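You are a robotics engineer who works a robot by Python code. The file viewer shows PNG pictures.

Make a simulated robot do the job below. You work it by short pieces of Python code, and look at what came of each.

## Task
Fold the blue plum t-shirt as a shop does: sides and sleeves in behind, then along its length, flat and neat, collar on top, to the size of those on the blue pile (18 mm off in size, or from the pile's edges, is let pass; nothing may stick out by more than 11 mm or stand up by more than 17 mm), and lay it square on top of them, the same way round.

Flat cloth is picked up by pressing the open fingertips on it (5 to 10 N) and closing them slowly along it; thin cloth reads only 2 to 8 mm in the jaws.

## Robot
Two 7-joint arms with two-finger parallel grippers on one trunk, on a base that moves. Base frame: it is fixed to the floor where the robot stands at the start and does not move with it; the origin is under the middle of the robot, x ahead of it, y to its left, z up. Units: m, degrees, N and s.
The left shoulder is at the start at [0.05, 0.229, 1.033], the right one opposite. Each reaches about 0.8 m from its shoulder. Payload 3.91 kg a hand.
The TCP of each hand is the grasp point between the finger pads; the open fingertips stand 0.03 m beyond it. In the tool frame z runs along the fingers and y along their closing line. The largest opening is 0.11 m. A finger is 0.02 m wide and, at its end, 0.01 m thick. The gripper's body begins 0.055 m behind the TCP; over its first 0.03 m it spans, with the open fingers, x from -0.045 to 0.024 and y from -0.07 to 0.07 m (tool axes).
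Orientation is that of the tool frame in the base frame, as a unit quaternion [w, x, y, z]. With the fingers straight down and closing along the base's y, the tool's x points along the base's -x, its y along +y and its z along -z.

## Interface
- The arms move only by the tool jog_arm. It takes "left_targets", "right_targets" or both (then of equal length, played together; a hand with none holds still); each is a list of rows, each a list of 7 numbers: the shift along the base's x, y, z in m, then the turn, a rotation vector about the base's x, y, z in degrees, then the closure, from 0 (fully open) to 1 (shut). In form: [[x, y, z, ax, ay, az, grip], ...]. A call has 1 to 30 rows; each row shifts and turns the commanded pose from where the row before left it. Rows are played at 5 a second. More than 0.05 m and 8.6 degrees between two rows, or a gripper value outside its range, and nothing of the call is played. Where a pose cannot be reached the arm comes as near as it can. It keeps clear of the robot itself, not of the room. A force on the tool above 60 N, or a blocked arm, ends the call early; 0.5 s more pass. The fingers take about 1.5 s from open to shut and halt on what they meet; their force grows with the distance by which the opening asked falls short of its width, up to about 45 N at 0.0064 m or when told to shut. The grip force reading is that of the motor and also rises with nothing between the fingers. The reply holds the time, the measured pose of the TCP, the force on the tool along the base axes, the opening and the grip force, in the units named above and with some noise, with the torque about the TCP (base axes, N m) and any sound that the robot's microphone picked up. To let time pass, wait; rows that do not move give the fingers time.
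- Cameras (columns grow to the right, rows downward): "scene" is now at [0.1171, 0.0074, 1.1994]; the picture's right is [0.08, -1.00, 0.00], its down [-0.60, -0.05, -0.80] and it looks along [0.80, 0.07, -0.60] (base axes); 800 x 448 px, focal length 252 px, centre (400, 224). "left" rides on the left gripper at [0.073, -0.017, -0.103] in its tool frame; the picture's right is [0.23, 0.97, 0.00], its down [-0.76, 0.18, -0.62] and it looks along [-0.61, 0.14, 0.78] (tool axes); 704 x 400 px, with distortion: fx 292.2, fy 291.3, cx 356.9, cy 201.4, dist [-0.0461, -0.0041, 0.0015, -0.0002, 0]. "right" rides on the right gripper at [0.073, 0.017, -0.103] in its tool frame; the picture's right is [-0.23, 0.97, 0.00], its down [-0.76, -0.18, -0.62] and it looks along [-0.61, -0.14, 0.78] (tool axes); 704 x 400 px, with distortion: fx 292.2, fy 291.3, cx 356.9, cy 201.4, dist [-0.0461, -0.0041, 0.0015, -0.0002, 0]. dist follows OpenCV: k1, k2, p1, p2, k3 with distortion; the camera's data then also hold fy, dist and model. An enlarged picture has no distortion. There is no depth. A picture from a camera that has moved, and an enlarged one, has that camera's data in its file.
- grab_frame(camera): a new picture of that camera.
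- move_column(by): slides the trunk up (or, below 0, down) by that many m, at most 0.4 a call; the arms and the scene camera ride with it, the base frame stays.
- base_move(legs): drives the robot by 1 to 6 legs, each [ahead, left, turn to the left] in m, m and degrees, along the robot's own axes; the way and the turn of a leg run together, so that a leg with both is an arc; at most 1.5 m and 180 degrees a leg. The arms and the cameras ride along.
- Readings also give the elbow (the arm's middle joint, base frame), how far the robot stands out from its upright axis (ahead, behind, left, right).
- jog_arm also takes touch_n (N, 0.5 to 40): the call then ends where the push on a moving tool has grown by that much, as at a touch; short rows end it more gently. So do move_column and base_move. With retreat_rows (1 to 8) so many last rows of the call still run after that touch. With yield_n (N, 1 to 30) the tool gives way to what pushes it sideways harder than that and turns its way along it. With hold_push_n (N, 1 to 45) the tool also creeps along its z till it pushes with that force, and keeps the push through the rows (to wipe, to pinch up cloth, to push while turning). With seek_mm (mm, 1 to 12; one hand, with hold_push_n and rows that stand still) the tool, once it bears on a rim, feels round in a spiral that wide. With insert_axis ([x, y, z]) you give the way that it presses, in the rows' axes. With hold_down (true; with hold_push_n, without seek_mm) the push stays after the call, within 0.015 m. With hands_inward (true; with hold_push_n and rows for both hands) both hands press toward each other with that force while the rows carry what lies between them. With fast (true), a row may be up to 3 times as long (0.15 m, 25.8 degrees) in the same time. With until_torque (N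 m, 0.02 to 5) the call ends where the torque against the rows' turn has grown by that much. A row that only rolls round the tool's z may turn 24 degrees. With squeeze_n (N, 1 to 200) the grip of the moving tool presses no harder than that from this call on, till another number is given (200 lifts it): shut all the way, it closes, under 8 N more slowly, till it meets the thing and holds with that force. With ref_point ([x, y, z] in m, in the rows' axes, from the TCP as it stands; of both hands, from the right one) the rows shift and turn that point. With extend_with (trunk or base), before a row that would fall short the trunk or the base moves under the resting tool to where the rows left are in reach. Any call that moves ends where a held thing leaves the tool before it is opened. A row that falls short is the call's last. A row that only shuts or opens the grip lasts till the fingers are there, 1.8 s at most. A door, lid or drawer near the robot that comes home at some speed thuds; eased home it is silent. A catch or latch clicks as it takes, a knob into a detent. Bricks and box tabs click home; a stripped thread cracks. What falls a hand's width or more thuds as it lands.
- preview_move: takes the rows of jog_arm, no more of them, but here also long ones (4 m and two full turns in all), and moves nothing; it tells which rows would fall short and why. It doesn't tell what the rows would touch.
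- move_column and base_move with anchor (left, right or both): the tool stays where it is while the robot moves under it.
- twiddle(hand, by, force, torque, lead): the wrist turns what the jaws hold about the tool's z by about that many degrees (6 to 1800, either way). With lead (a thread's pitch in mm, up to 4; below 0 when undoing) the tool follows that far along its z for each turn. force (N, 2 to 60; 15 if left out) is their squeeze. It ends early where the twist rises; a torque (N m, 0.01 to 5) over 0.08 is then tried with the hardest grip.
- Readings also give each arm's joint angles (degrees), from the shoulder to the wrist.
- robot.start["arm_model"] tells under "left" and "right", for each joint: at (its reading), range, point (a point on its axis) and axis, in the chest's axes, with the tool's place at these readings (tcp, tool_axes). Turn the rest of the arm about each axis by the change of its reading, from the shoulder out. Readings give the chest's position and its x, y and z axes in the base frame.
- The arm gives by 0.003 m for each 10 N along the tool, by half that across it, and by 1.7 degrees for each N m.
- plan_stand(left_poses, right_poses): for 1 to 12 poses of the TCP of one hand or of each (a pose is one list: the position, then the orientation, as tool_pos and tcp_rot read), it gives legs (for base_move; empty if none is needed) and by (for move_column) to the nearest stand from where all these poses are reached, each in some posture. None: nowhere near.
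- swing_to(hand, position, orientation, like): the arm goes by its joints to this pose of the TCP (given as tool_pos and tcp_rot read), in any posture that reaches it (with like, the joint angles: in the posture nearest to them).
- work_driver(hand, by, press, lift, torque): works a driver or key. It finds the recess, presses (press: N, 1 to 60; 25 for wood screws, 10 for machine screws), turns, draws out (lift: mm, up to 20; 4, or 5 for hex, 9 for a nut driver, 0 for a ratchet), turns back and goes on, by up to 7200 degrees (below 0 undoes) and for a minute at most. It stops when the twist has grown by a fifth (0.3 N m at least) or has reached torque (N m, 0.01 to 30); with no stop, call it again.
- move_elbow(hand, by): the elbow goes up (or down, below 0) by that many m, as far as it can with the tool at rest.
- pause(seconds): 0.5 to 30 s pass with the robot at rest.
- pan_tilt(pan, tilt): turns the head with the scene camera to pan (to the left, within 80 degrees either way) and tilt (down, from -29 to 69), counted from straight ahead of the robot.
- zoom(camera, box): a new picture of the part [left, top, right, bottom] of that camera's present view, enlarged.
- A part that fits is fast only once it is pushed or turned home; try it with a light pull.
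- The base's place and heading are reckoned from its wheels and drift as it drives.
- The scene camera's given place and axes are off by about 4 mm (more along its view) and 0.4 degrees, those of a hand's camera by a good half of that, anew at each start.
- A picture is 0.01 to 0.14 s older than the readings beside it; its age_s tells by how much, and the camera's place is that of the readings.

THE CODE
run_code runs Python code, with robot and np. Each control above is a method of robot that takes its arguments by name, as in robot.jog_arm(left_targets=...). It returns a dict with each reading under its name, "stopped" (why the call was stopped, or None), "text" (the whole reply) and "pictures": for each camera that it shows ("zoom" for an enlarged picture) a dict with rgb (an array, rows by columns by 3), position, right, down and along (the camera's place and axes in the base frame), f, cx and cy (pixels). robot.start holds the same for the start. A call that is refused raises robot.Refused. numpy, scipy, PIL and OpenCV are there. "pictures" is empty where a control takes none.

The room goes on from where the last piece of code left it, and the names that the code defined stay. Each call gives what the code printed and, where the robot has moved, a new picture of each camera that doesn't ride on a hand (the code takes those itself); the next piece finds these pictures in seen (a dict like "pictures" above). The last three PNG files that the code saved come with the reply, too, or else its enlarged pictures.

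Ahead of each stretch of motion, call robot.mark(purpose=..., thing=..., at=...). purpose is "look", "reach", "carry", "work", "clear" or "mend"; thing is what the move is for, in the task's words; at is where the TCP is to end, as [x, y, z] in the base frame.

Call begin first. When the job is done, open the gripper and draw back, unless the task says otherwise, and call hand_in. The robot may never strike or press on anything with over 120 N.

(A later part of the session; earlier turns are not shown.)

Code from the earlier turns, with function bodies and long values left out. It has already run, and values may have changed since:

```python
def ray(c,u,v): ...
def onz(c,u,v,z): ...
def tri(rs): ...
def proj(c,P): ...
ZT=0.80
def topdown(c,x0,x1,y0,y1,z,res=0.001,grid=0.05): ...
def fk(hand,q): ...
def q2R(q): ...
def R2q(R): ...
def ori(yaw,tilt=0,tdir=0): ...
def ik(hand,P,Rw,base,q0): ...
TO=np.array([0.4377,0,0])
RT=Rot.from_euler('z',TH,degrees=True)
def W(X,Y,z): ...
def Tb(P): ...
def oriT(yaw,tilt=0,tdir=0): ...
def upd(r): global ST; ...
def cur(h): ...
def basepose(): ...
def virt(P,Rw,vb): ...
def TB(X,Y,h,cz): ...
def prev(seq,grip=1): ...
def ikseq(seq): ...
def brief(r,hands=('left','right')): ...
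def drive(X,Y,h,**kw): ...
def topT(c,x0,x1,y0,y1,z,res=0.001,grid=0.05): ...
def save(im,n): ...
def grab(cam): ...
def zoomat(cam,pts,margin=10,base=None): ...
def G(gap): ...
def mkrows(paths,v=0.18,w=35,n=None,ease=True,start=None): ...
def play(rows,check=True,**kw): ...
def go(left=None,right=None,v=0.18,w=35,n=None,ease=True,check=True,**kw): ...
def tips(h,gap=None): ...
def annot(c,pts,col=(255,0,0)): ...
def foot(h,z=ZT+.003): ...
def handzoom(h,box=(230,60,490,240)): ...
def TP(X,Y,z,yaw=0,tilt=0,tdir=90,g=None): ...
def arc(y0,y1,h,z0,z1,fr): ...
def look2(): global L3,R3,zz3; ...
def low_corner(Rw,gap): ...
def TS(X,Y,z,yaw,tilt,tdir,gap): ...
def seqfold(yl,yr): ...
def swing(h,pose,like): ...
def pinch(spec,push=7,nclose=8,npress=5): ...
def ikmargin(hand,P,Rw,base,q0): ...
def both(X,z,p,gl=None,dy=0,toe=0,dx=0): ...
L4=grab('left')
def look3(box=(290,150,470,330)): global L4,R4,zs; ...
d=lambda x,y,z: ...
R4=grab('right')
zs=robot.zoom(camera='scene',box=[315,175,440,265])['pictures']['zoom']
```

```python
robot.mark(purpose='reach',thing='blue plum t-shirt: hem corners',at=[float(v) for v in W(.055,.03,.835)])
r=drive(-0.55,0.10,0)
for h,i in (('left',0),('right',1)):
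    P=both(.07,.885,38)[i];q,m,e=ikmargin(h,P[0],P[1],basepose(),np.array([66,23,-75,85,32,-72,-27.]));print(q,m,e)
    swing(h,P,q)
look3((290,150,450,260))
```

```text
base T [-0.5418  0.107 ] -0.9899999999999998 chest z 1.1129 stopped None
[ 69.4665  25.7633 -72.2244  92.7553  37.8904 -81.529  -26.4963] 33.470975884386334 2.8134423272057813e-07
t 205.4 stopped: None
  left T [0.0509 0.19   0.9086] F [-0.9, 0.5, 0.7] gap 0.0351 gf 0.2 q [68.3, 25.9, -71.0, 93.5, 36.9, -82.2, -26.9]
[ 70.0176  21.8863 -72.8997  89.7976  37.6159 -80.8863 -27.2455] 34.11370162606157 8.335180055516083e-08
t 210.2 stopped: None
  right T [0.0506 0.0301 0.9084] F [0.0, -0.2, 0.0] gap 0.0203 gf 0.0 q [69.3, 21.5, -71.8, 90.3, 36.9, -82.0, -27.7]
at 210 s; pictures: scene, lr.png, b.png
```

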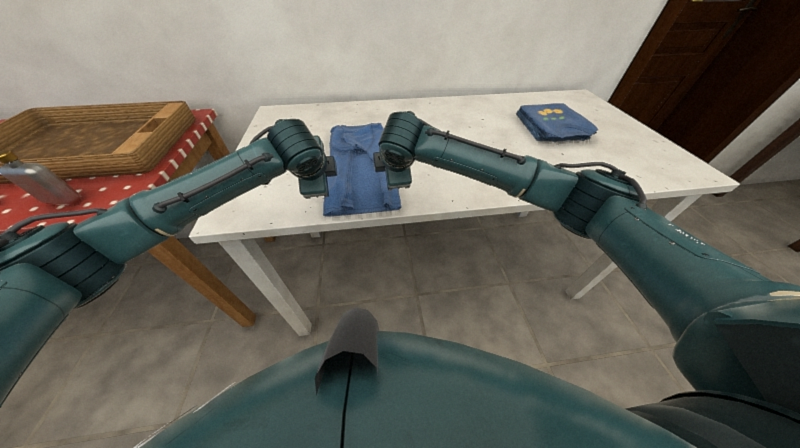

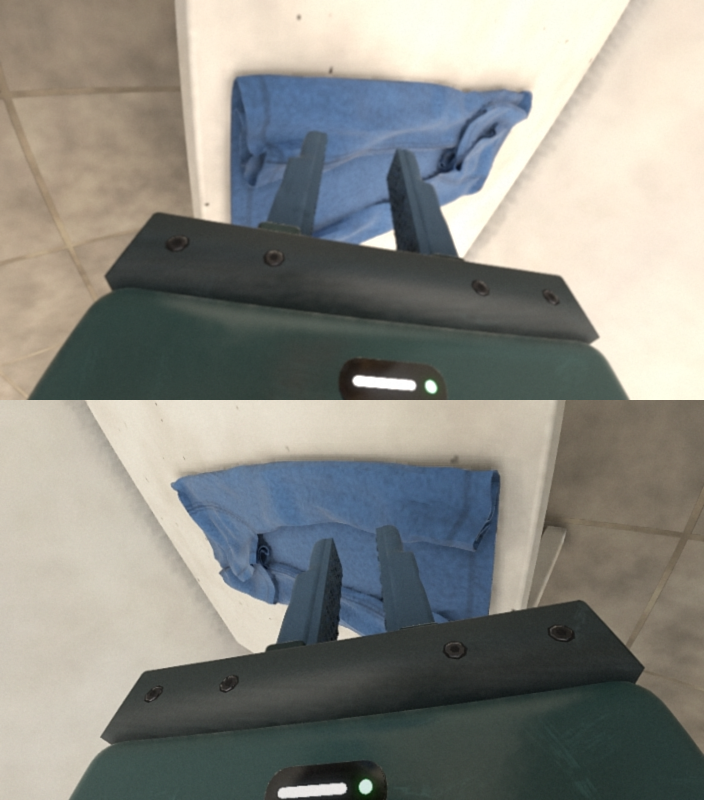

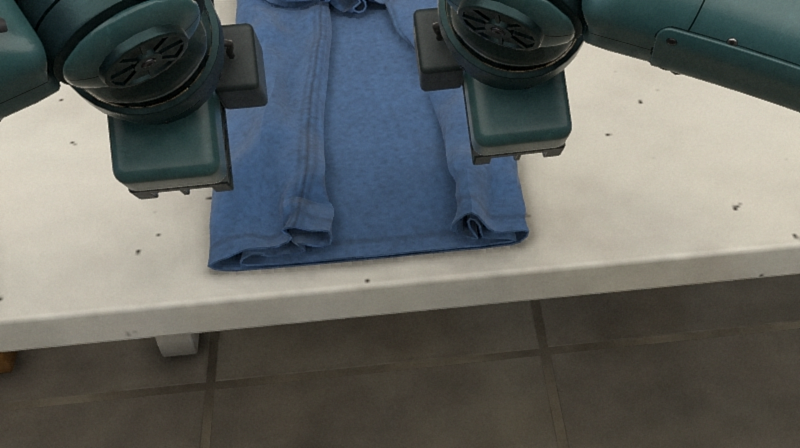

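```python
print('L corner',Tb(onz(L4,235,78,.806)),'hem',Tb(onz(L4,231,220,.803)),'edge',Tb(onz(L4,185,60,.80)),Tb(onz(L4,198,205,.80)))
print('R corner',Tb(onz(R4,499,73,.806)),'hem',Tb(onz(R4,489,210,.803)),'edge',Tb(onz(R4,551,60,.80)),Tb(onz(R4,531,190,.80)))
print('scene',Tb(onz(zs,208,266,.805)),Tb(onz(zs,529,233,.805)),Tb(onz(zs,200,306,.80)),Tb(onz(zs,530,270,.80)))
save(np.hstack([topT(L4,-0.04,0.26,-0.02,0.26,ZT+.002,0.0006,0.02),topT(R4,-0.04,0.26,-0.04,0.24,ZT+.002,0.0006,0.02)]),'top.png')
```

```text
L corner [0.0368 0.2017 0.806 ] hem [0.0322 0.0872 0.803 ] edge [0.0124 0.2095 0.8   ] [0.0101 0.1083 0.8   ]
R corner [0.024  0.0152 0.806 ] hem [0.0262 0.1198 0.803 ] edge [0.0003 0.0104 0.8   ] [0.0003 0.095  0.8   ]
scene [0.0349 0.215  0.805 ] [0.0323 0.0141 0.805 ] [0.0065 0.2196 0.8   ] [0.0047 0.018  0.8   ]
at 210 s; pictures: top.png
```

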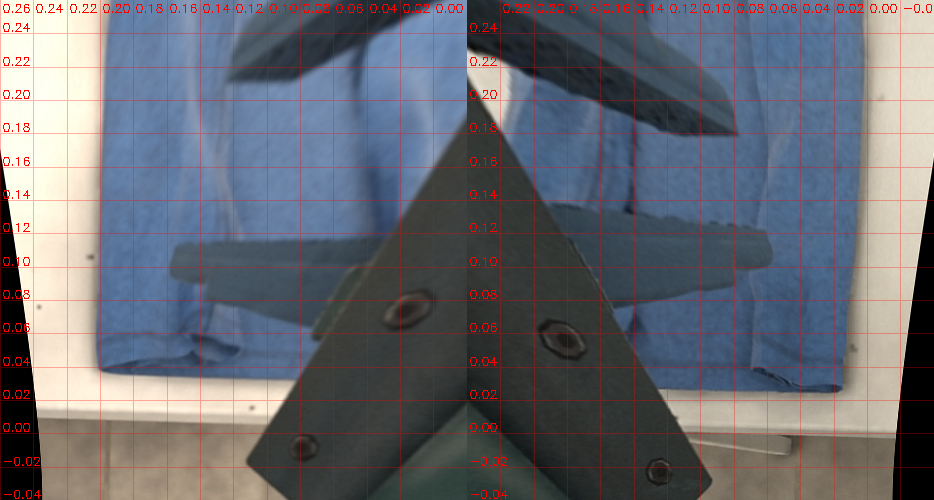

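```python
YL,YR=0.186,0.031;DX=0.005
gg=G(0.004)
a1=both(.090,.84,35,gg,dx=DX);a2=both(.090,.806,35,gg,dx=DX)
r=go(left=[a1[0]],right=[a1[1]],v=0.06)
r=go(left=[a2[0]],right=[a2[1]],v=0.025,ease=False,touch_n=2)
robot.mark(purpose='work',thing='blue plum t-shirt: draw the hem over the table edge',at=[float(v) for v in W(.01,.031,.84)])
pl,Rl=cur('left');pr,Rr=cur('right')
rows=mkrows({'left':[(pl+d(-0.058,0,0),Rl,gg)],'right':[(pr+d(-0.058,0,0),Rr,gg)]},v=0.035)
for k in rows: rows[k]=[[0,0,0,0,0,0,gg]]*2+rows[k]
r=play(rows,hold_push_n=3.5)
look3((290,120,450,240))
```

```text
t 212.0 stopped: None
  left T [0.0773 0.1858 0.864 ] F [-0.8, 0.6, 0.7] gap 0.0043 gf 0.1 q [66.4, 21.7, -71.9, 81.9, 37.5, -76.2, -31.0]
  right T [0.0682 0.0319 0.8652] F [0.0, -0.3, 0.3] gap 0.003 gf 0.0 q [66.7, 18.8, -72.7, 81.6, 36.9, -76.6, -30.3]
t 213.9 stopped: stopped in row 7 (right hand): the force on the tool changed by as much as was asked; the commanded pose now lies on the row's line, as far along as the tool got
  left T [0.0773 0.1861 0.8395] F [-0.6, 0.4, 1.0] gap 0.0043 gf 0.0 q [64.3, 21.3, -72.7, 80.2, 35.6, -73.6, -30.5]
  right T [0.0676 0.0308 0.8408] F [0.2, -0.2, 2.3] gap 0.0029 gf 0.2 q [64.5, 18.5, -73.5, 80.2, 34.9, -73.9, -29.8]
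t 216.9 stopped: None
  left T [0.0307 0.1849 0.8365] F [2.9, 1.0, 13.6] gap 0.0032 gf 0.0 q [60.7, 25.7, -73.3, 92.9, 31.5, -77.9, -23.9]
  right T [0.02   0.0314 0.8387] F [4.1, -0.1, 14.9] gap 0.0016 gf 0.0 q [61.3, 23.0, -74.4, 93.1, 31.3, -78.7, -23.9]
at 217 s; pictures: scene, lr.png, b.png
```

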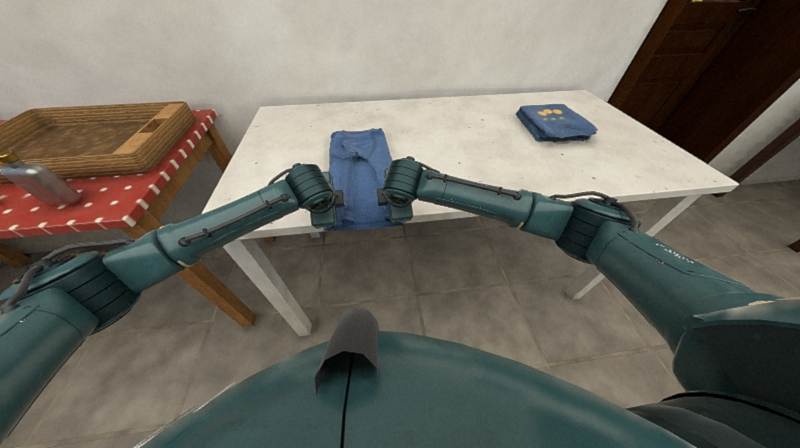

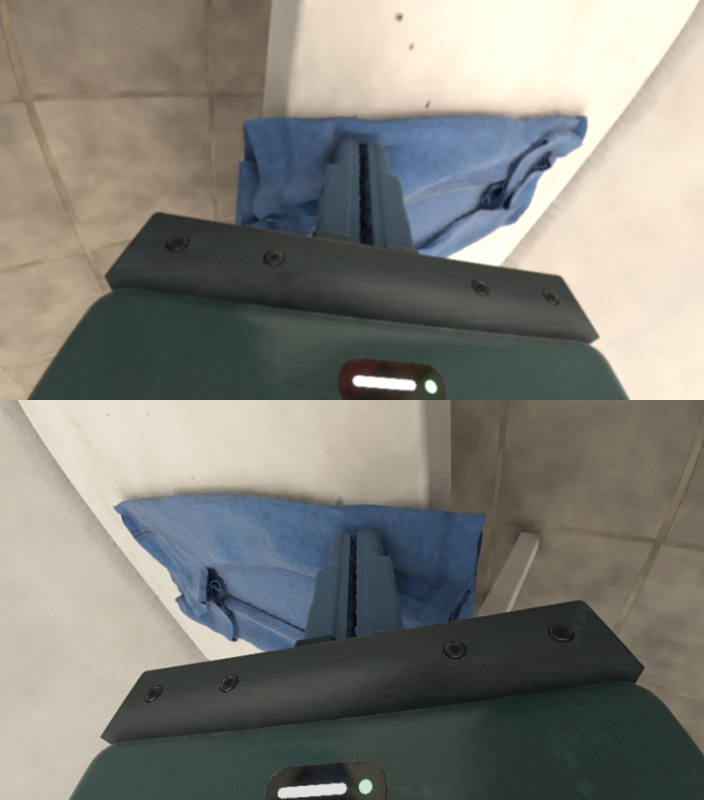

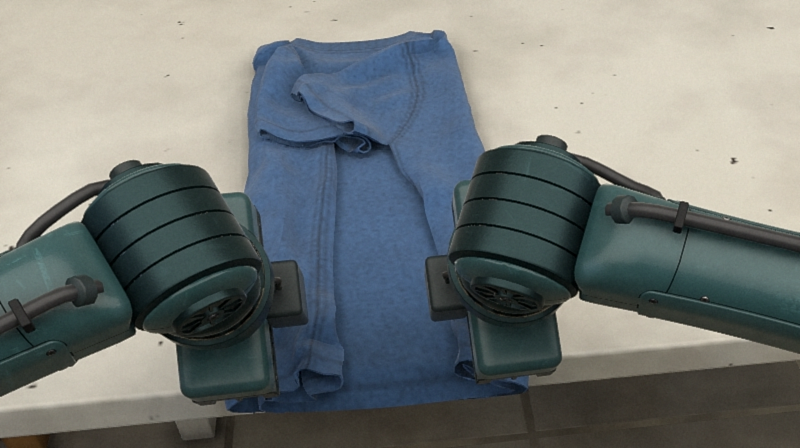

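```python
pl,Rl=cur('left');pr,Rr=cur('right')
print(Tb(onz(L4,244,122,.806)),Tb(onz(R4,487,114,.806)))
r=go(left=[(pl+d(-0.004,0,0.002),Rl,gg),(pl+d(-0.011,0,0.002),Rl,gg)],right=[(pr+d(-0.004,0,0.002),Rr,gg),(pr+d(-0.011,0,0.002),Rr,gg)],v=0.025,ease=False)
robot.mark(purpose='reach',thing='blue plum t-shirt: overhanging hem',at=[float(v) for v in W(-.035,.031,.81)])
ws=[both(.03,.845,38,G(0.01),dx=DX),both(-.03,.85,58,G(0.04),dx=DX),both(-.058,.806,78,G(0.055),dx=DX)]
r=go(left=[w[0] for w in ws],right=[w[1] for w in ws],v=0.07,w=25)
look3((290,120,450,250))
```

```text
[-0.0071  0.2053  0.806 ] [-0.0242  0.0079  0.806 ]
t 218.4 stopped: None
  left T [0.0194 0.1855 0.8368] F [2.1, 0.6, 10.5] gap 0.0034 gf 0.0 q [60.2, 26.6, -73.4, 95.7, 31.2, -79.4, -22.7]
  right T [0.0086 0.0313 0.8388] F [3.3, 0.1, 12.1] gap 0.0019 gf 0.1 q [60.7, 23.8, -74.5, 95.8, 30.9, -80.3, -22.7]
t 222.1 stopped: None
  left T [-0.0838  0.1866  0.8048] F [-1.2, 0.5, 1.3] gap 0.0559 gf 0.1 q [43.3, 32.2, -94.0, 112.4, -35.9, -85.1, 8.5]
  right T [-0.0943  0.0306  0.8042] F [0.0, 0.0, -0.1] gap 0.0544 gf 0.0 q [44.5, 29.3, -96.5, 111.9, -35.8, -86.1, 8.9]
at 222 s; pictures: scene, lr.png, b.png
```

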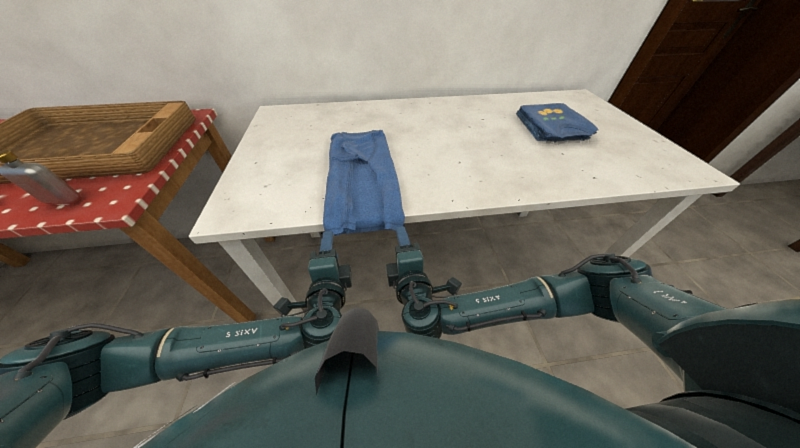

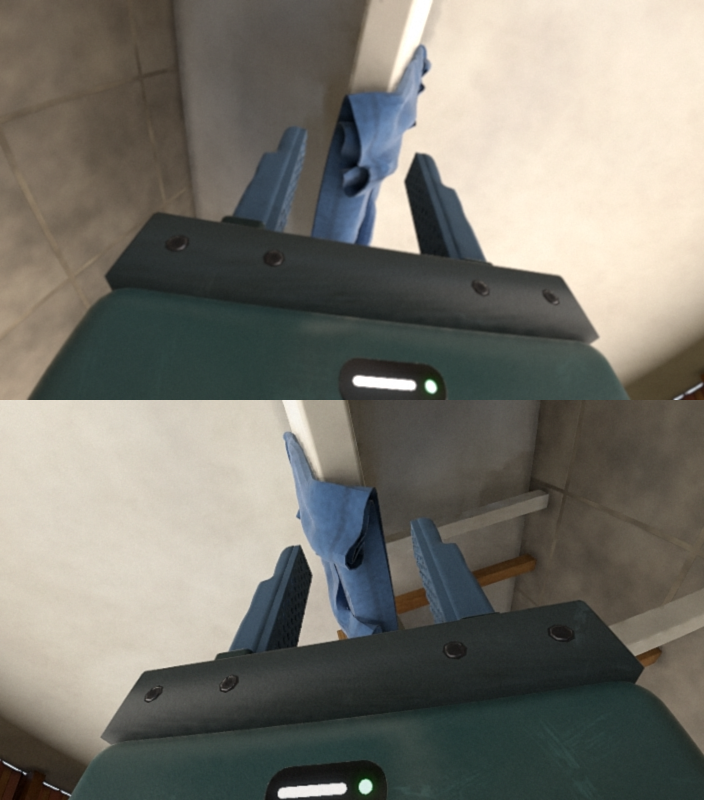

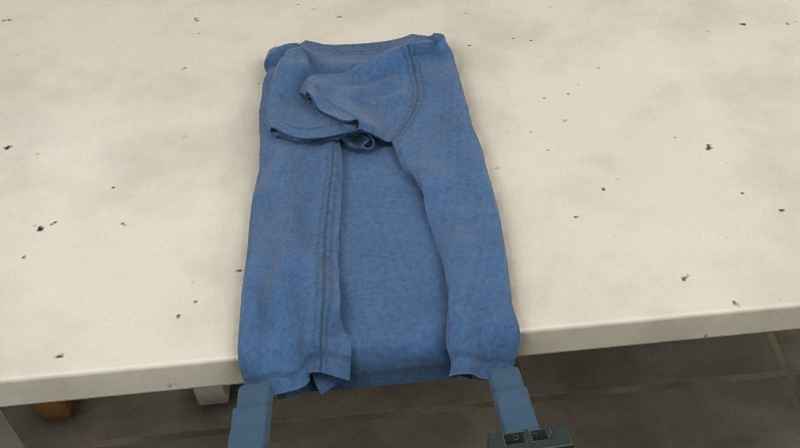

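```python
def onY(c,u,v,Y):
    o,dd=ray(c,u,v);o=Tb(o);dd=RT.inv().apply(dd);return o+dd*(Y-o[1])/dd[1]
zl=handzoom('left',(270,60,470,230));zr=handzoom('right',(260,60,460,230));save(np.vstack([zl['rgb'],zr['rgb']]),'a.png')
print('L',onY(L4,346,97,.204),onY(L4,337,128,.186),onY(L4,405,95,.204),onY(L4,355,182,.145))
print('R',onY(R4,376,88,.009),onY(R4,381,118,.03),onY(R4,312,82,.009),onY(R4,355,165,.06))
# table edge lines seen by each hand: top and bottom of the front face
for n,c,pts in (('L',L4,[(412,10),(372,10)]),('R',R4,[(300,10),(345,10)])):
    X=0.009 if n=='L' else -0.002
    for p_ in pts:
        o,dd=ray(c,*p_);o=Tb(o);dd=RT.inv().apply(dd);print(n,o+dd*(X-o[0])/dd[0])
print([Tb(t) for t in tips('left')],[Tb(t) for t in tips('right')])
```

```text
L [-0.0227  0.204   0.7799] [-0.0273  0.186   0.7793] [0.016  0.204  0.8118] [-0.0155  0.145   0.7972]
R [-0.0373  0.009   0.7742] [-0.0301  0.03    0.7732] [0.0173 0.009  0.8062] [-0.0238  0.06    0.796 ]
L [0.009  0.2527 0.8006]
L [0.009  0.2471 0.7783]
R [-0.002  -0.0354  0.8006]
R [-0.002  -0.029   0.7755]
[array([-0.0608,  0.1867,  0.7708]), array([-0.0483,  0.1864,  0.8253])] [array([-0.059 ,  0.0305,  0.824 ]), array([-0.0711,  0.0307,  0.771 ])]
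at 222 s; pictures: a.png
```

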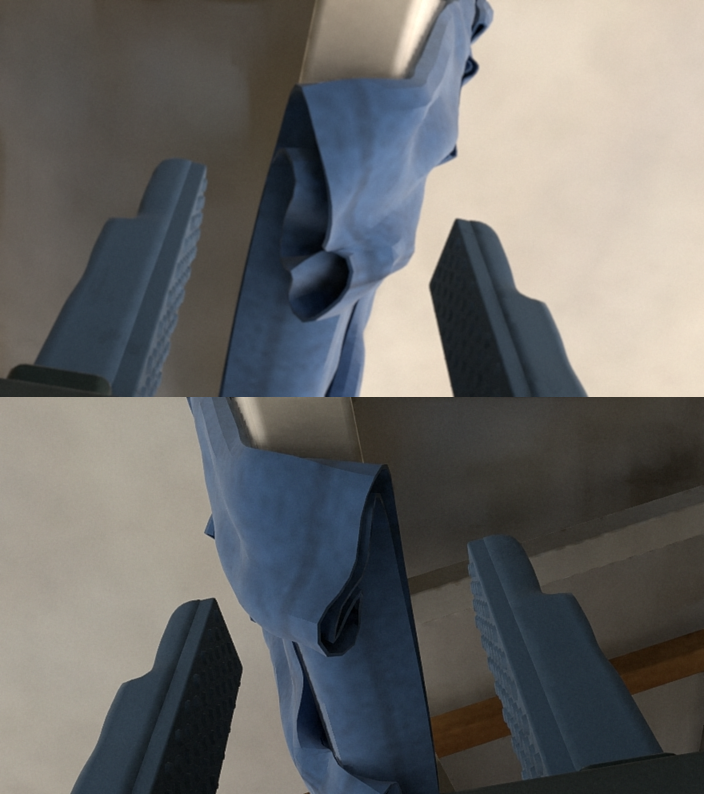

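```python
XT=0.0035;DX=0.0055
ws=[both(XT-.04,.798,84,G(0.08),dx=DX),both(XT-.002,.798,85,G(0.08),dx=DX)]
r=go(left=[w[0] for w in ws],right=[w[1] for w in ws],v=0.04,w=15,touch_n=4)
if r and not r['stopped']:
  save(np.vstack([handzoom('left',(230,60,490,220))['rgb'],handzoom('right',(230,60,490,220))['rgb']]),'a.png')
```

```text
t 225.2 stopped: None
  left T [-0.0225  0.1862  0.801 ] F [-1.6, 0.0, 1.6] gap 0.08 gf 0.1 q [46.1, 28.7, -93.5, 98.7, -41.0, -77.7, 15.7]
  right T [-0.0336  0.0311  0.8017] F [0.2, -0.3, 0.0] gap 0.0793 gf 0.1 q [47.3, 26.0, -96.0, 98.4, -40.8, -79.2, 15.2]
at 225 s; pictures: scene, a.png
```

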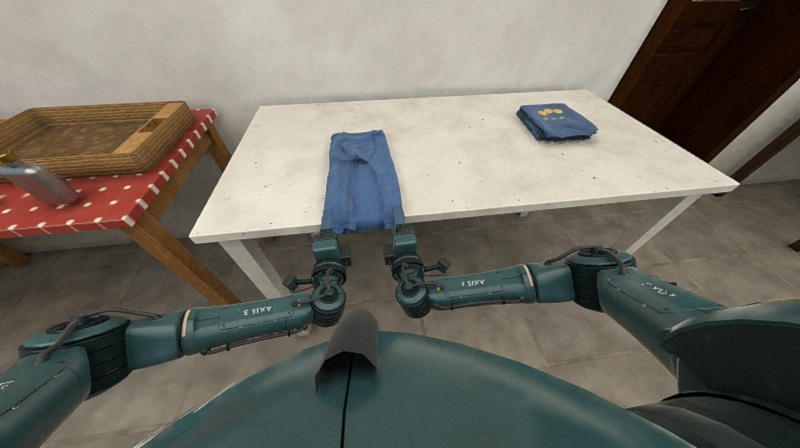

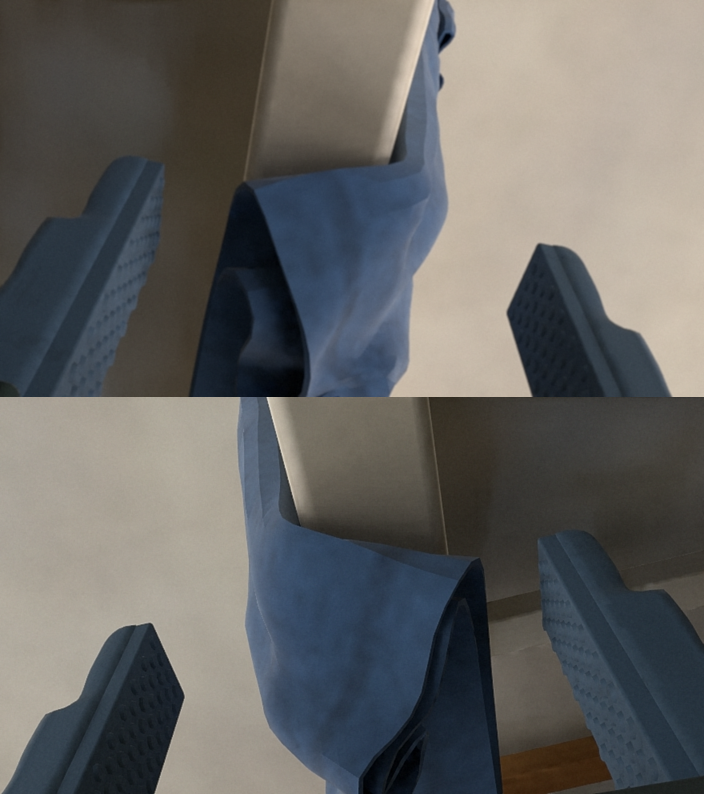

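```python
zl2=handzoom('left',(230,60,490,220));zr2=handzoom('right',(230,60,490,220))
H=zl['rgb'].shape[0];H2=zl2['rgb'].shape[0];print(H,H2,zl['rgb'].shape)
pL=tri([ray(zl,297,86),ray(zl2,245,182)]);pR=tri([ray(zr,385,465-H),ray(zr2,478,559-H2)])
print(Tb(pL[0]),pL[1],Tb(pR[0]),pR[1])
# bottom-layer hem edge as a 3D line: planes from the two views
def plane(c,a,b_):
    o,d1=ray(c,*a);_,d2=ray(c,*b_);n=np.cross(d1,d2);return n/np.linalg.norm(n),o
def line_at(pl1,pl2,Y):
    A=np.array([pl1[0],pl2[0],RT.apply([0,1,0])]);bb=np.array([pl1[0]@pl1[1],pl2[0]@pl2[1],Y+RT.apply([0,1,0])@TO]);return Tb(np.linalg.solve(A,bb))
print('L hem',line_at(plane(zl,(275,165),(222,390)),plane(zl2,(232,215),(192,390)),.186))
print('R hem',line_at(plane(zr,(390,500-H),(436,780-H)),plane(zr2,(485,600-H2),(499,785-H2)),.03))
print('L table bottom',line_at(plane(zl,(316,5),(300,80)),plane(zl2,(272,5),(246,175)),.22))
print('R table bottom',line_at(plane(zr,(354,402-H),(363,455-H)),plane(zr2,(430,402-H2),(448,548-H2)),.0))
```

```text
397 397 (397, 704, 3)
[-0.0008  0.1978  0.7761] [np.float64(0.0002519552356786355), np.float64(0.0002519552356787037)] [-0.014   0.016   0.7701] [np.float64(2.0916524527629777e-05), np.float64(2.0916524527542275e-05)]
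L hem [-0.0016  0.186   0.7747]
R hem [0.0621 0.03   0.7536]
L table bottom [0.0071 0.22   0.775 ]
R table bottom [-0.0166 -0.      0.7755]
at 225 s; pictures: 356_zoom.png, 357_zoom.png
```

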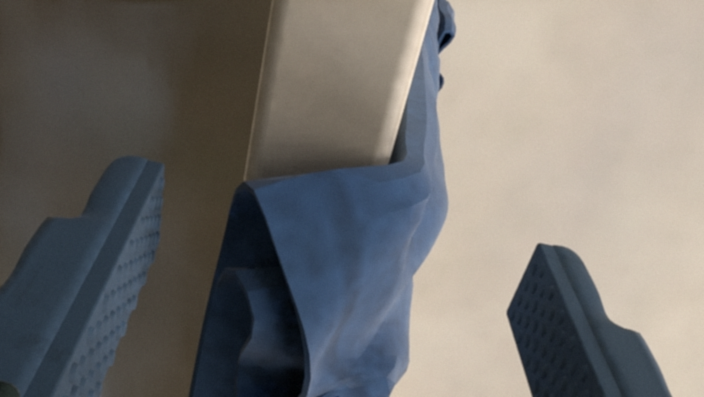

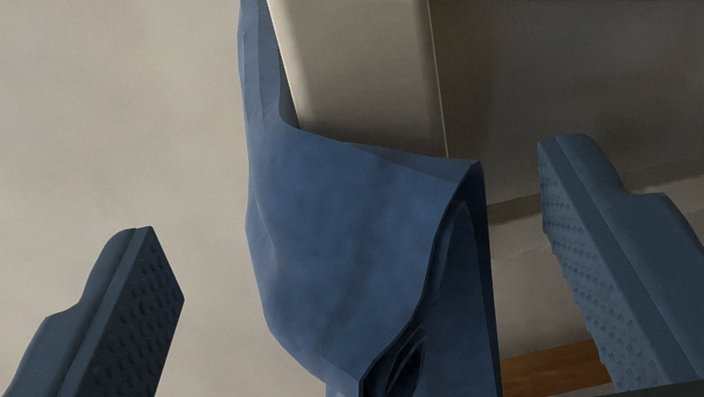

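```python
TF={'left':0.009,'right':-0.002}
def LT(h,xr,z,p,gap,Y=None):
    """pose from the lower finger's inner tip edge, xr from the table's face"""
    up=np.array([np.cos(np.radians(p)),0,np.sin(np.radians(p))]);c=np.array([TF[h]+xr,(YL if h=='left' else YR) if Y is None else Y,z])+up*gap/2
    return TP(c[0],c[1],c[2],-90 if h=='left' else 90,p,0,G(gap))
lw=[LT('left',-.0035,.768,92,.07),LT('left',-.004,.776,94,.065),LT('left',-.012,.783,94,.06),LT('left',-.018,.793,93,.05),LT('left',-.019,.800,90,.042),LT('left',-.005,.800,88,.036)]
rw=[LT('right',-.0035,.763,92,.07),LT('right',-.004,.770,94,.065),LT('right',-.014,.778,94,.06),LT('right',-.022,.790,93,.05),LT('right',-.024,.800,90,.042),LT('right',-.005,.800,88,.036)]
r=go(left=lw,right=rw,v=0.03,w=15,ease=False)
save(np.vstack([handzoom('left',(230,60,490,220))['rgb'],handzoom('right',(230,60,490,220))['rgb']]),'a.png')
```

```text
t 228.2 stopped: None
  left T [-0.0255  0.1859  0.8194] F [-1.4, 0.1, 1.5] gap 0.0351 gf 0.1 q [46.6, 29.2, -93.8, 100.3, -44.3, -79.6, 15.3]
  right T [-0.0361  0.0307  0.8185] F [-0.1, -0.2, 0.0] gap 0.0375 gf 0.2 q [47.6, 26.7, -96.0, 100.0, -43.9, -80.3, 15.7]
at 228 s; pictures: scene, a.png
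```

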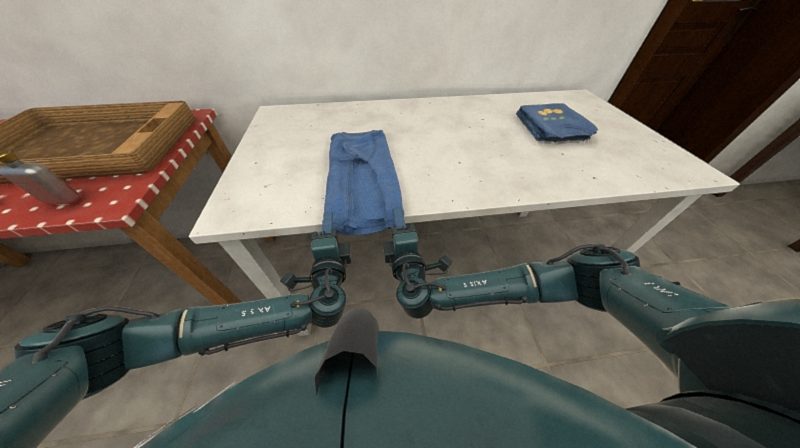

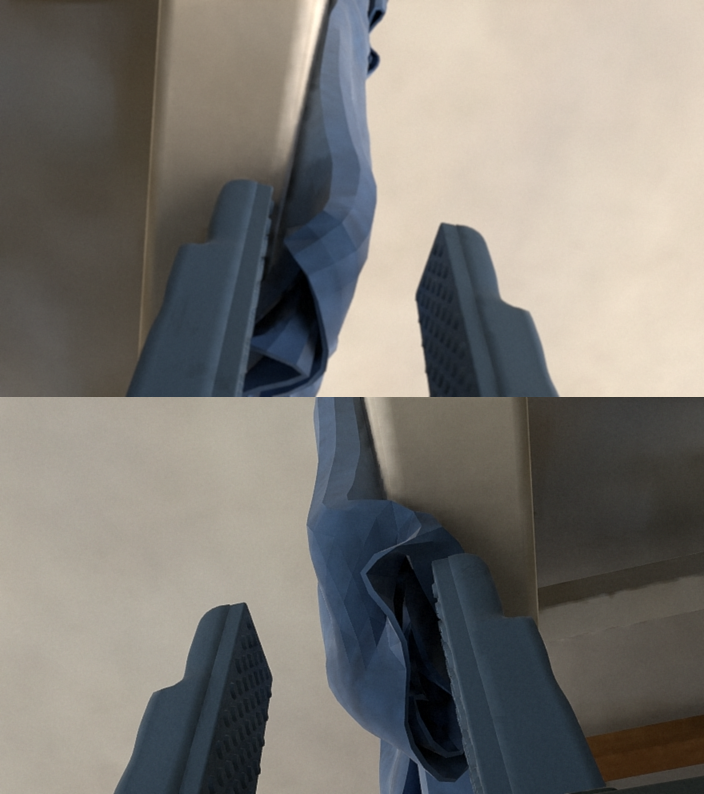

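```python
rw=[LT('right',-.045,.797,88,.045),LT('right',-.045,.758,90,.07),LT('right',-.002,.760,94,.07),LT('right',-.0035,.775,96,.06),LT('right',-.0045,.788,94,.048),LT('right',-.0045,.799,90,.036)]
lw=[LT('left',-.006,.800,88,.03),LT('left',-.008,.8005,88,.02),LT('left',-.009,.801,88,.011),LT('left',-.009,.801,88,.004),LT('left',-.009,.803,88,0),LT('left',-.009,.803,88,0)]
r=go(left=lw,right=rw,v=0.045,w=15,ease=False)
save(np.vstack([handzoom('left',(230,60,490,220))['rgb'],handzoom('right',(230,60,490,220))['rgb']]),'a.png')
```

```text
t 232.0 stopped: None
  left T [-0.0299  0.1859  0.8046] F [-1.3, 0.2, 4.5] gap 0.0036 gf 39.9 q [44.9, 28.5, -94.3, 98.1, -46.2, -79.5, 17.3]
  right T [-0.0375  0.0314  0.8175] F [-0.2, -0.4, -0.3] gap 0.0364 gf 0.1 q [47.1, 26.0, -96.6, 98.7, -46.4, -81.2, 16.4]
at 232 s; pictures: scene, a.png
```

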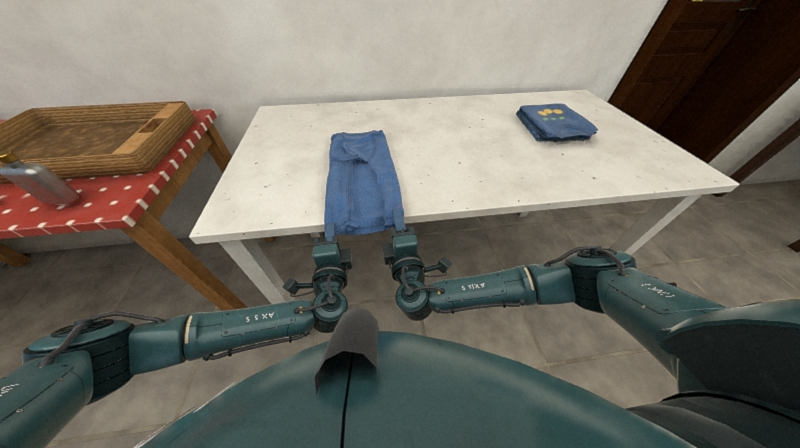

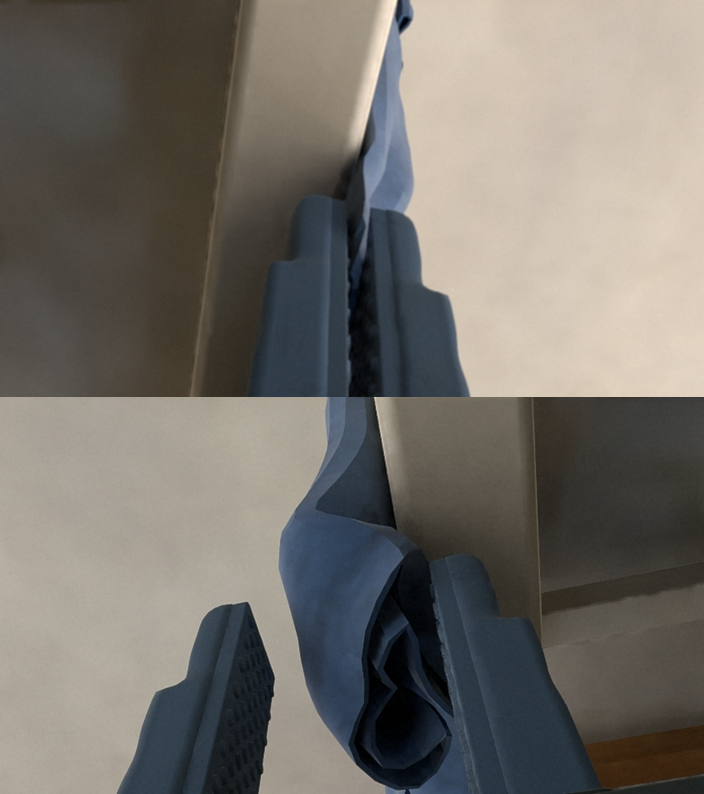

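```python
rw=[LT('right',-.0045,.801,88,.022),LT('right',-.005,.802,88,.010),LT('right',-.005,.803,88,.003),LT('right',-.005,.804,88,0)]
r=go(right=rw,v=0.015,w=15,ease=False)
r=play({'right_targets':[[0,0,0,0,0,0,1.0]]*2},check=False)
robot.mark(purpose='work',thing='blue plum t-shirt: fold the hem half up over the sleeves',at=[float(v) for v in W(.40,.031,.865)])
ws=[both(.002,.83,84,1,dx=0.004),both(.022,.875,76,1,dx=0.004)]
r=go(left=[w[0] for w in ws],right=[w[1] for w in ws],v=0.06,w=15)
save(np.vstack([handzoom('left',(230,60,490,220))['rgb'],handzoom('right',(230,60,490,220))['rgb']]),'a.png')
zs=robot.zoom(camera='scene',box=[290,120,450,250])['pictures']['zoom'];save(zs['rgb'],'b.png')
```

```text
t 233.6 stopped: None
  left T [-0.03    0.1859  0.8046] F [-1.1, 0.3, 4.5] gap 0.0036 gf 39.9 q [44.9, 28.5, -94.3, 98.1, -46.1, -79.5, 17.3]
  right T [-0.0364  0.0311  0.8063] F [0.1, -0.2, 3.0] gap 0.0037 gf 45.0 q [46.3, 25.7, -96.3, 97.4, -45.5, -80.0, 17.1]
t 234.1 stopped: None
  left T [-0.03    0.1858  0.8046] F [-1.0, 0.3, 4.5] gap 0.0036 gf 39.4 q [44.9, 28.5, -94.3, 98.1, -46.1, -79.5, 17.3]
  right T [-0.0364  0.0312  0.8062] F [0.1, -0.5, 3.7] gap 0.0037 gf 44.8 q [46.3, 25.7, -96.2, 97.4, -45.4, -80.0, 17.2]
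t 236.3 stopped: None
  left T [-0.003   0.1861  0.8811] F [-1.3, 0.0, 1.3] gap 0.0036 gf 39.3 q [54.8, 31.9, -85.7, 110.4, -19.1, -78.8, 0.4]
  right T [-0.0115  0.0306  0.8811] F [-0.2, -0.2, -0.1] gap 0.0037 gf 45.4 q [56.0, 29.1, -87.7, 109.8, -18.8, -79.3, 1.0]
at 236 s; pictures: scene, a.png, b.png
```

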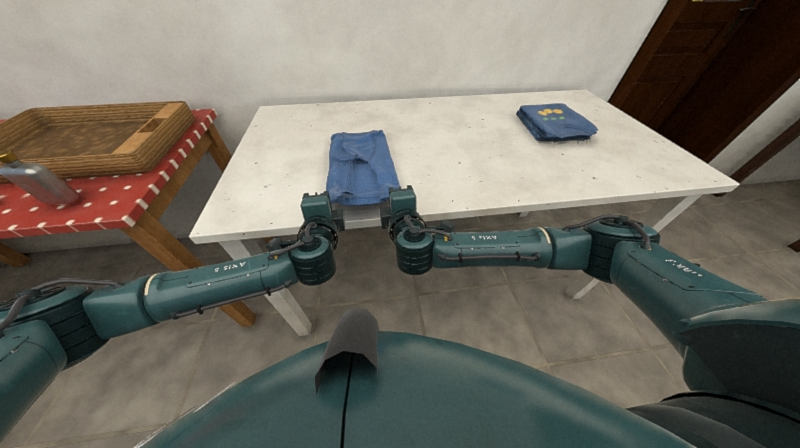

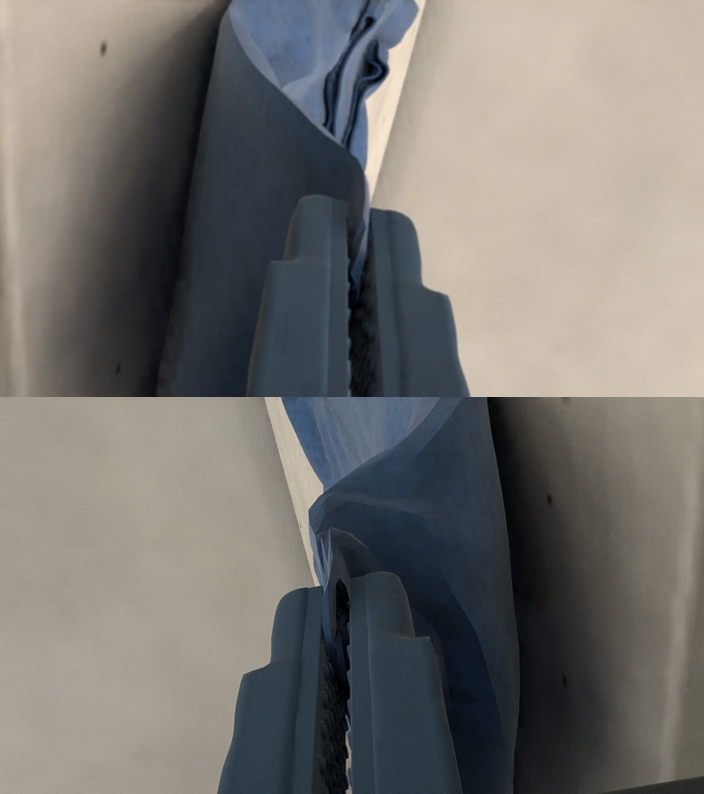

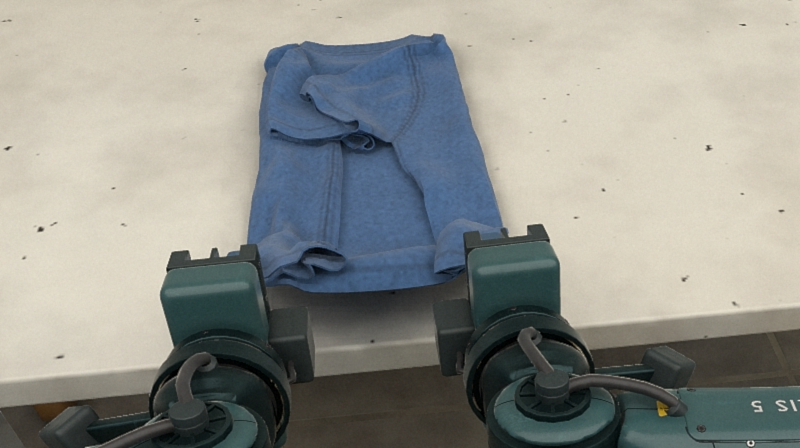

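```python
print('necks',Tb(onz(zs,305,40,.806)),Tb(onz(zs,412,34,.806)),'corners',Tb(onz(zs,272,46,.82)),Tb(onz(zs,442,34,.82)))
b=basepose()
for bx,X,p in ((-0.18,.235,48),(-0.20,.235,48),(-0.20,.22,42)):
  v2=TB(bx,0.10,0,b[3])
  sq=[(b,*both(.10,.945,62,dx=.004)),(b,*both(X,.975,p,dx=.004)),(v2,*both(X,.975,p,dx=.004)),(v2,*both(.32,.91,22,dx=.004)),(v2,*both(.39,.84,0,dx=.004)),(v2,*both(.43,.83,3,dx=.004))]
  print(bx,X,p);ikseq(sq);print(prev(sq)['text'])
```

```text
necks [0.4547 0.1631 0.806 ] [0.4497 0.0504 0.806 ] corners [0.4205 0.1941 0.82  ] [0.4178 0.0211 0.82  ]
-0.18 0.235 48
 [ 69  27 -75  98  14 -75 -18] e0/0 | [ 70  25 -76  98  14 -75 -17] e0/0 |
 [ 82   5 -64  42  37 -61 -51] e0/0 | [ 82   2 -65  42  37 -61 -50] e0/0 |
 [  75   31  -74  139   37 -112    0] e0/0 | [  80   27  -80  138   40 -112    6] e0/0 |
 [  71   28  -68  106   56 -100  -22] e0/0 | [ 75  26 -73 106  58 -98 -17] e0/0 |
 [ 72  12 -66  61  65 -98 -47] e0/0 | [ 74  12 -71  62  69 -96 -43] e0/0 |
 [ 74   7 -67  48  63 -92 -54] e0/0 | [ 76   7 -72  49  67 -91 -50] e0/0 |
every row is in reach
-0.2 0.235 48
 [ 69  27 -75  98  14 -75 -18] e0/0 | [ 70  25 -76  98  14 -75 -17] e0/0 |
 [ 82   5 -64  42  37 -61 -51] e0/0 | [ 82   2 -65  42  37 -61 -50] e0/0 |
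 [  69   30  -68  136   33 -112   -8] e0/0 | [  74   27  -74  135   36 -112   -2] e0/0 |
 [  67   24  -61  102   51 -102  -28] e0/0 | [  71   24  -67  102   54 -100  -23] e0/0 |
 [ 72   8 -60  52  59 -99 -53] e0/0 | [ 73   7 -65  54  63 -97 -49] e0/0 |
 [ 75   1 -61  35  57 -91 -61] e0/0 | [ 76   1 -66  38  61 -90 -57] e0/0 |
every row is in reach
-0.2 0.22 42
 [ 69  27 -75  98  14 -75 -18] e0/0 | [ 70  25 -76  98  14 -75 -17] e0/0 |
 [ 83   4 -61  41  40 -67 -54] e0/0 | [ 83   1 -62  41  40 -67 -54] e0/0 |
 [  74   30  -69  135   44 -112   -4] e0/0 | [  78   27  -74  135   46 -112    1] e0/0 |
 [ 71  26 -66 102  55 -99 -25] e0/0 | [ 74  25 -70 102  57 -98 -21] e0/0 |
 [ 74   9 -65  52  64 -97 -51] e0/0 | [ 75   8 -69  54  66 -96 -48] e0/0 |
 [ 77   2 -66  35  62 -89 -60] e0/0 | [ 77   2 -69  38  65 -89 -57] e0/0 |
every row is in reach
at 236 s; pictures: scene
```

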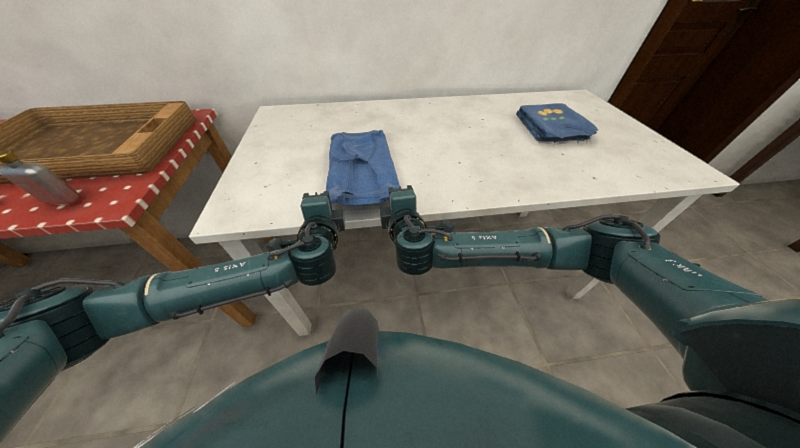

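```python
ws=[both(.09,.94,62,1,dx=.004),both(.165,.982,52,1,dx=.004),both(.228,.972,45,1,dx=.004)]
r=go(left=[w[0] for w in ws],right=[w[1] for w in ws],v=0.09,w=20)
r=drive(-0.178,0.10,0,anchor='both');brief(r)
ws=[both(.29,.93,28,1,dx=.003),both(.345,.882,12,1,dx=.003)]
r=go(left=[w[0] for w in ws],right=[w[1] for w in ws],v=0.08,w=20)
look3((290,160,460,340))
```

```text
t 240.4 stopped: None
  left T [0.211  0.1863 0.9936] F [-1.3, 0.4, 0.7] gap 0.0036 gf 38.8 q [83.3, 6.2, -67.7, 43.6, 42.2, -63.0, -50.3]
  right T [0.203  0.0314 0.993 ] F [-0.1, -0.3, 0.0] gap 0.0037 gf 45.5 q [83.7, 2.9, -68.5, 42.3, 42.5, -62.5, -50.1]
base T [-0.1756  0.0978] -0.48999999999999977 chest z 1.1119 stopped None
t 248.2 stopped: None
  left T [0.2107 0.1829 0.9933] F [-0.8, 0.5, 0.7] gap 0.0036 gf 39.0 q [72.2, 29.8, -70.4, 140.0, 39.6, -114.9, -1.5]
  right T [0.2027 0.0277 0.9932] F [0.4, 0.0, -0.1] gap 0.0037 gf 44.8 q [77.0, 25.4, -75.4, 138.4, 41.9, -115.3, 3.9]
t 251.5 stopped: None
  left T [0.3416 0.1868 0.9112] F [-0.7, 0.5, 0.3] gap 0.0034 gf 39.0 q [77.0, 26.6, -75.4, 92.8, 68.1, -93.6, -27.0]
  right T [0.3354 0.031  0.911 ] F [0.3, -0.2, 0.5] gap 0.0037 gf 44.6 q [80.0, 22.9, -79.7, 91.6, 70.0, -91.6, -23.9]
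at 252 s; pictures: scene, lr.png, b.png
```

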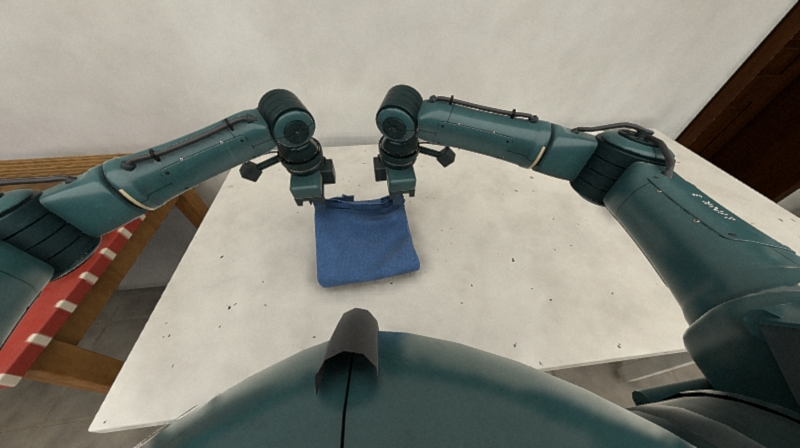

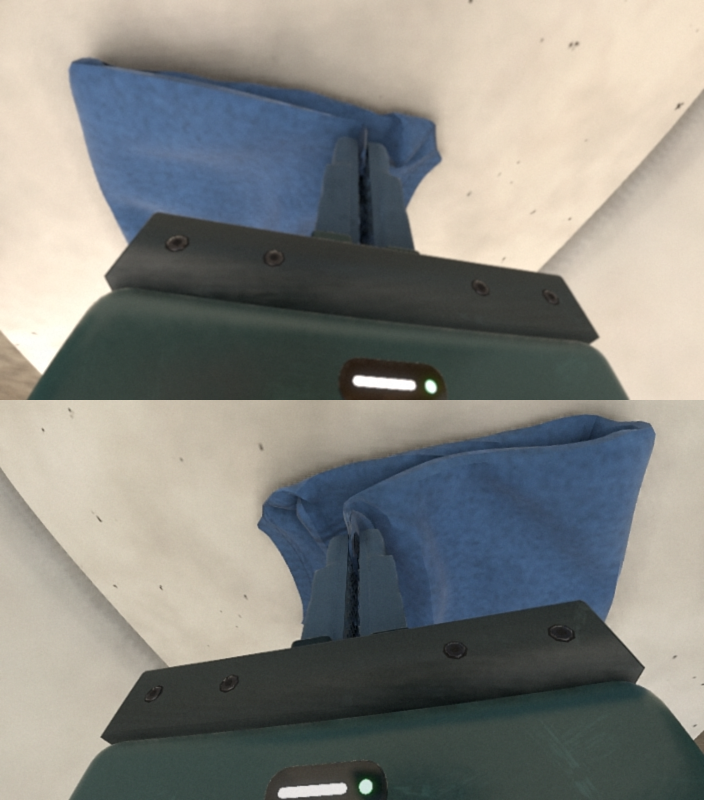

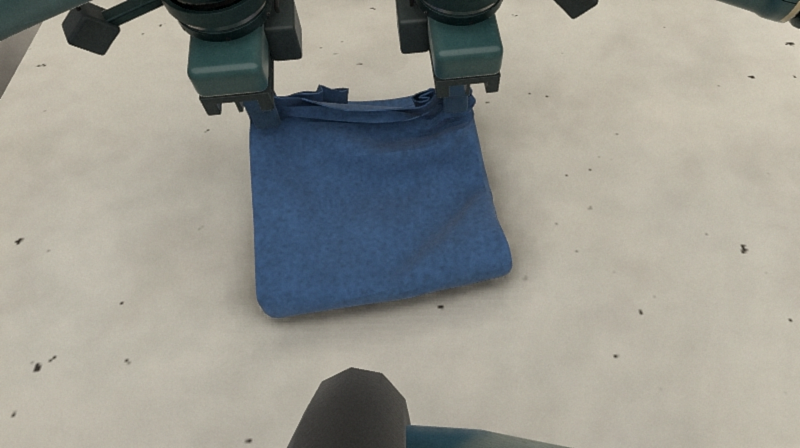

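```python
def meas():
  save(np.hstack([topT(L4,0.14,0.48,-0.02,0.24,ZT+.008,0.0006,0.02),topT(R4,0.14,0.48,-0.02,0.24,ZT+.008,0.0006,0.02),topT(zs,0.14,0.48,-0.02,0.24,ZT+.012,0.0006,0.02)]),'top.png')
meas()
print('fold L',Tb(tri([ray(zs,262,305),ray(L4,70,68)])[0]),'fold R',Tb(tri([ray(zs,511,268),ray(R4,655,27)])[0]))
print('neck L',Tb(onz(L4,441,160,.805)),'neck R',Tb(onz(R4,258,125,.805)))
```

```text
fold L [0.1969 0.1982 0.8258] fold R [0.1955 0.005  0.8293]
neck L [0.4541 0.1464 0.805 ] neck R [0.4464 0.0372 0.805 ]
at 252 s; pictures: top.png
```

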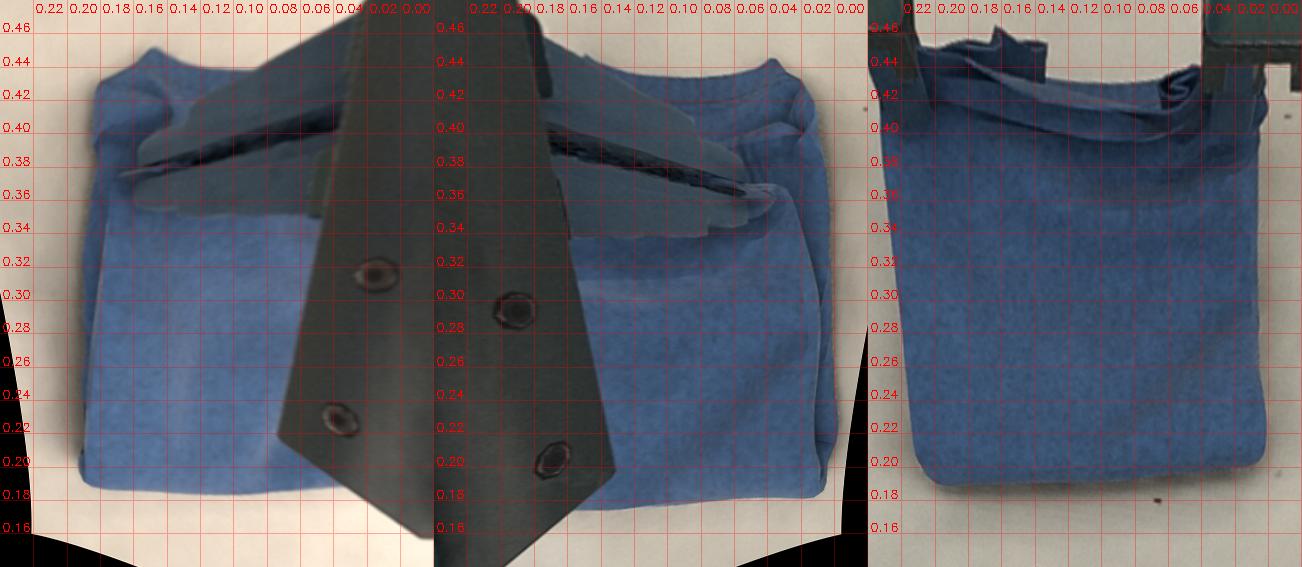

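```python
YL,YR=0.176,0.021
ws=[both(.372,.862,6,1,dx=.004,dy=0.003),both(.393,.838,0,1,dx=.004)]
r=go(left=[w[0] for w in ws],right=[w[1] for w in ws],v=0.05,w=15)
look3((290,160,460,340));meas()
save(np.vstack([handzoom('left',(230,70,490,220))['rgb'],handzoom('right',(230,60,490,210))['rgb']]),'lr.png')
```

```text
t 253.9 stopped: None
  left T [0.3967 0.1748 0.8682] F [-0.7, 0.4, 0.3] gap 0.0036 gf 39.0 q [76.8, 13.2, -75.9, 60.8, 73.2, -93.4, -44.2]
  right T [0.3891 0.0213 0.8686] F [0.0, -0.2, 0.3] gap 0.0037 gf 45.1 q [78.3, 13.5, -79.4, 62.8, 76.2, -91.6, -42.5]
at 254 s; pictures: scene, b.png, top.png, lr.png
```

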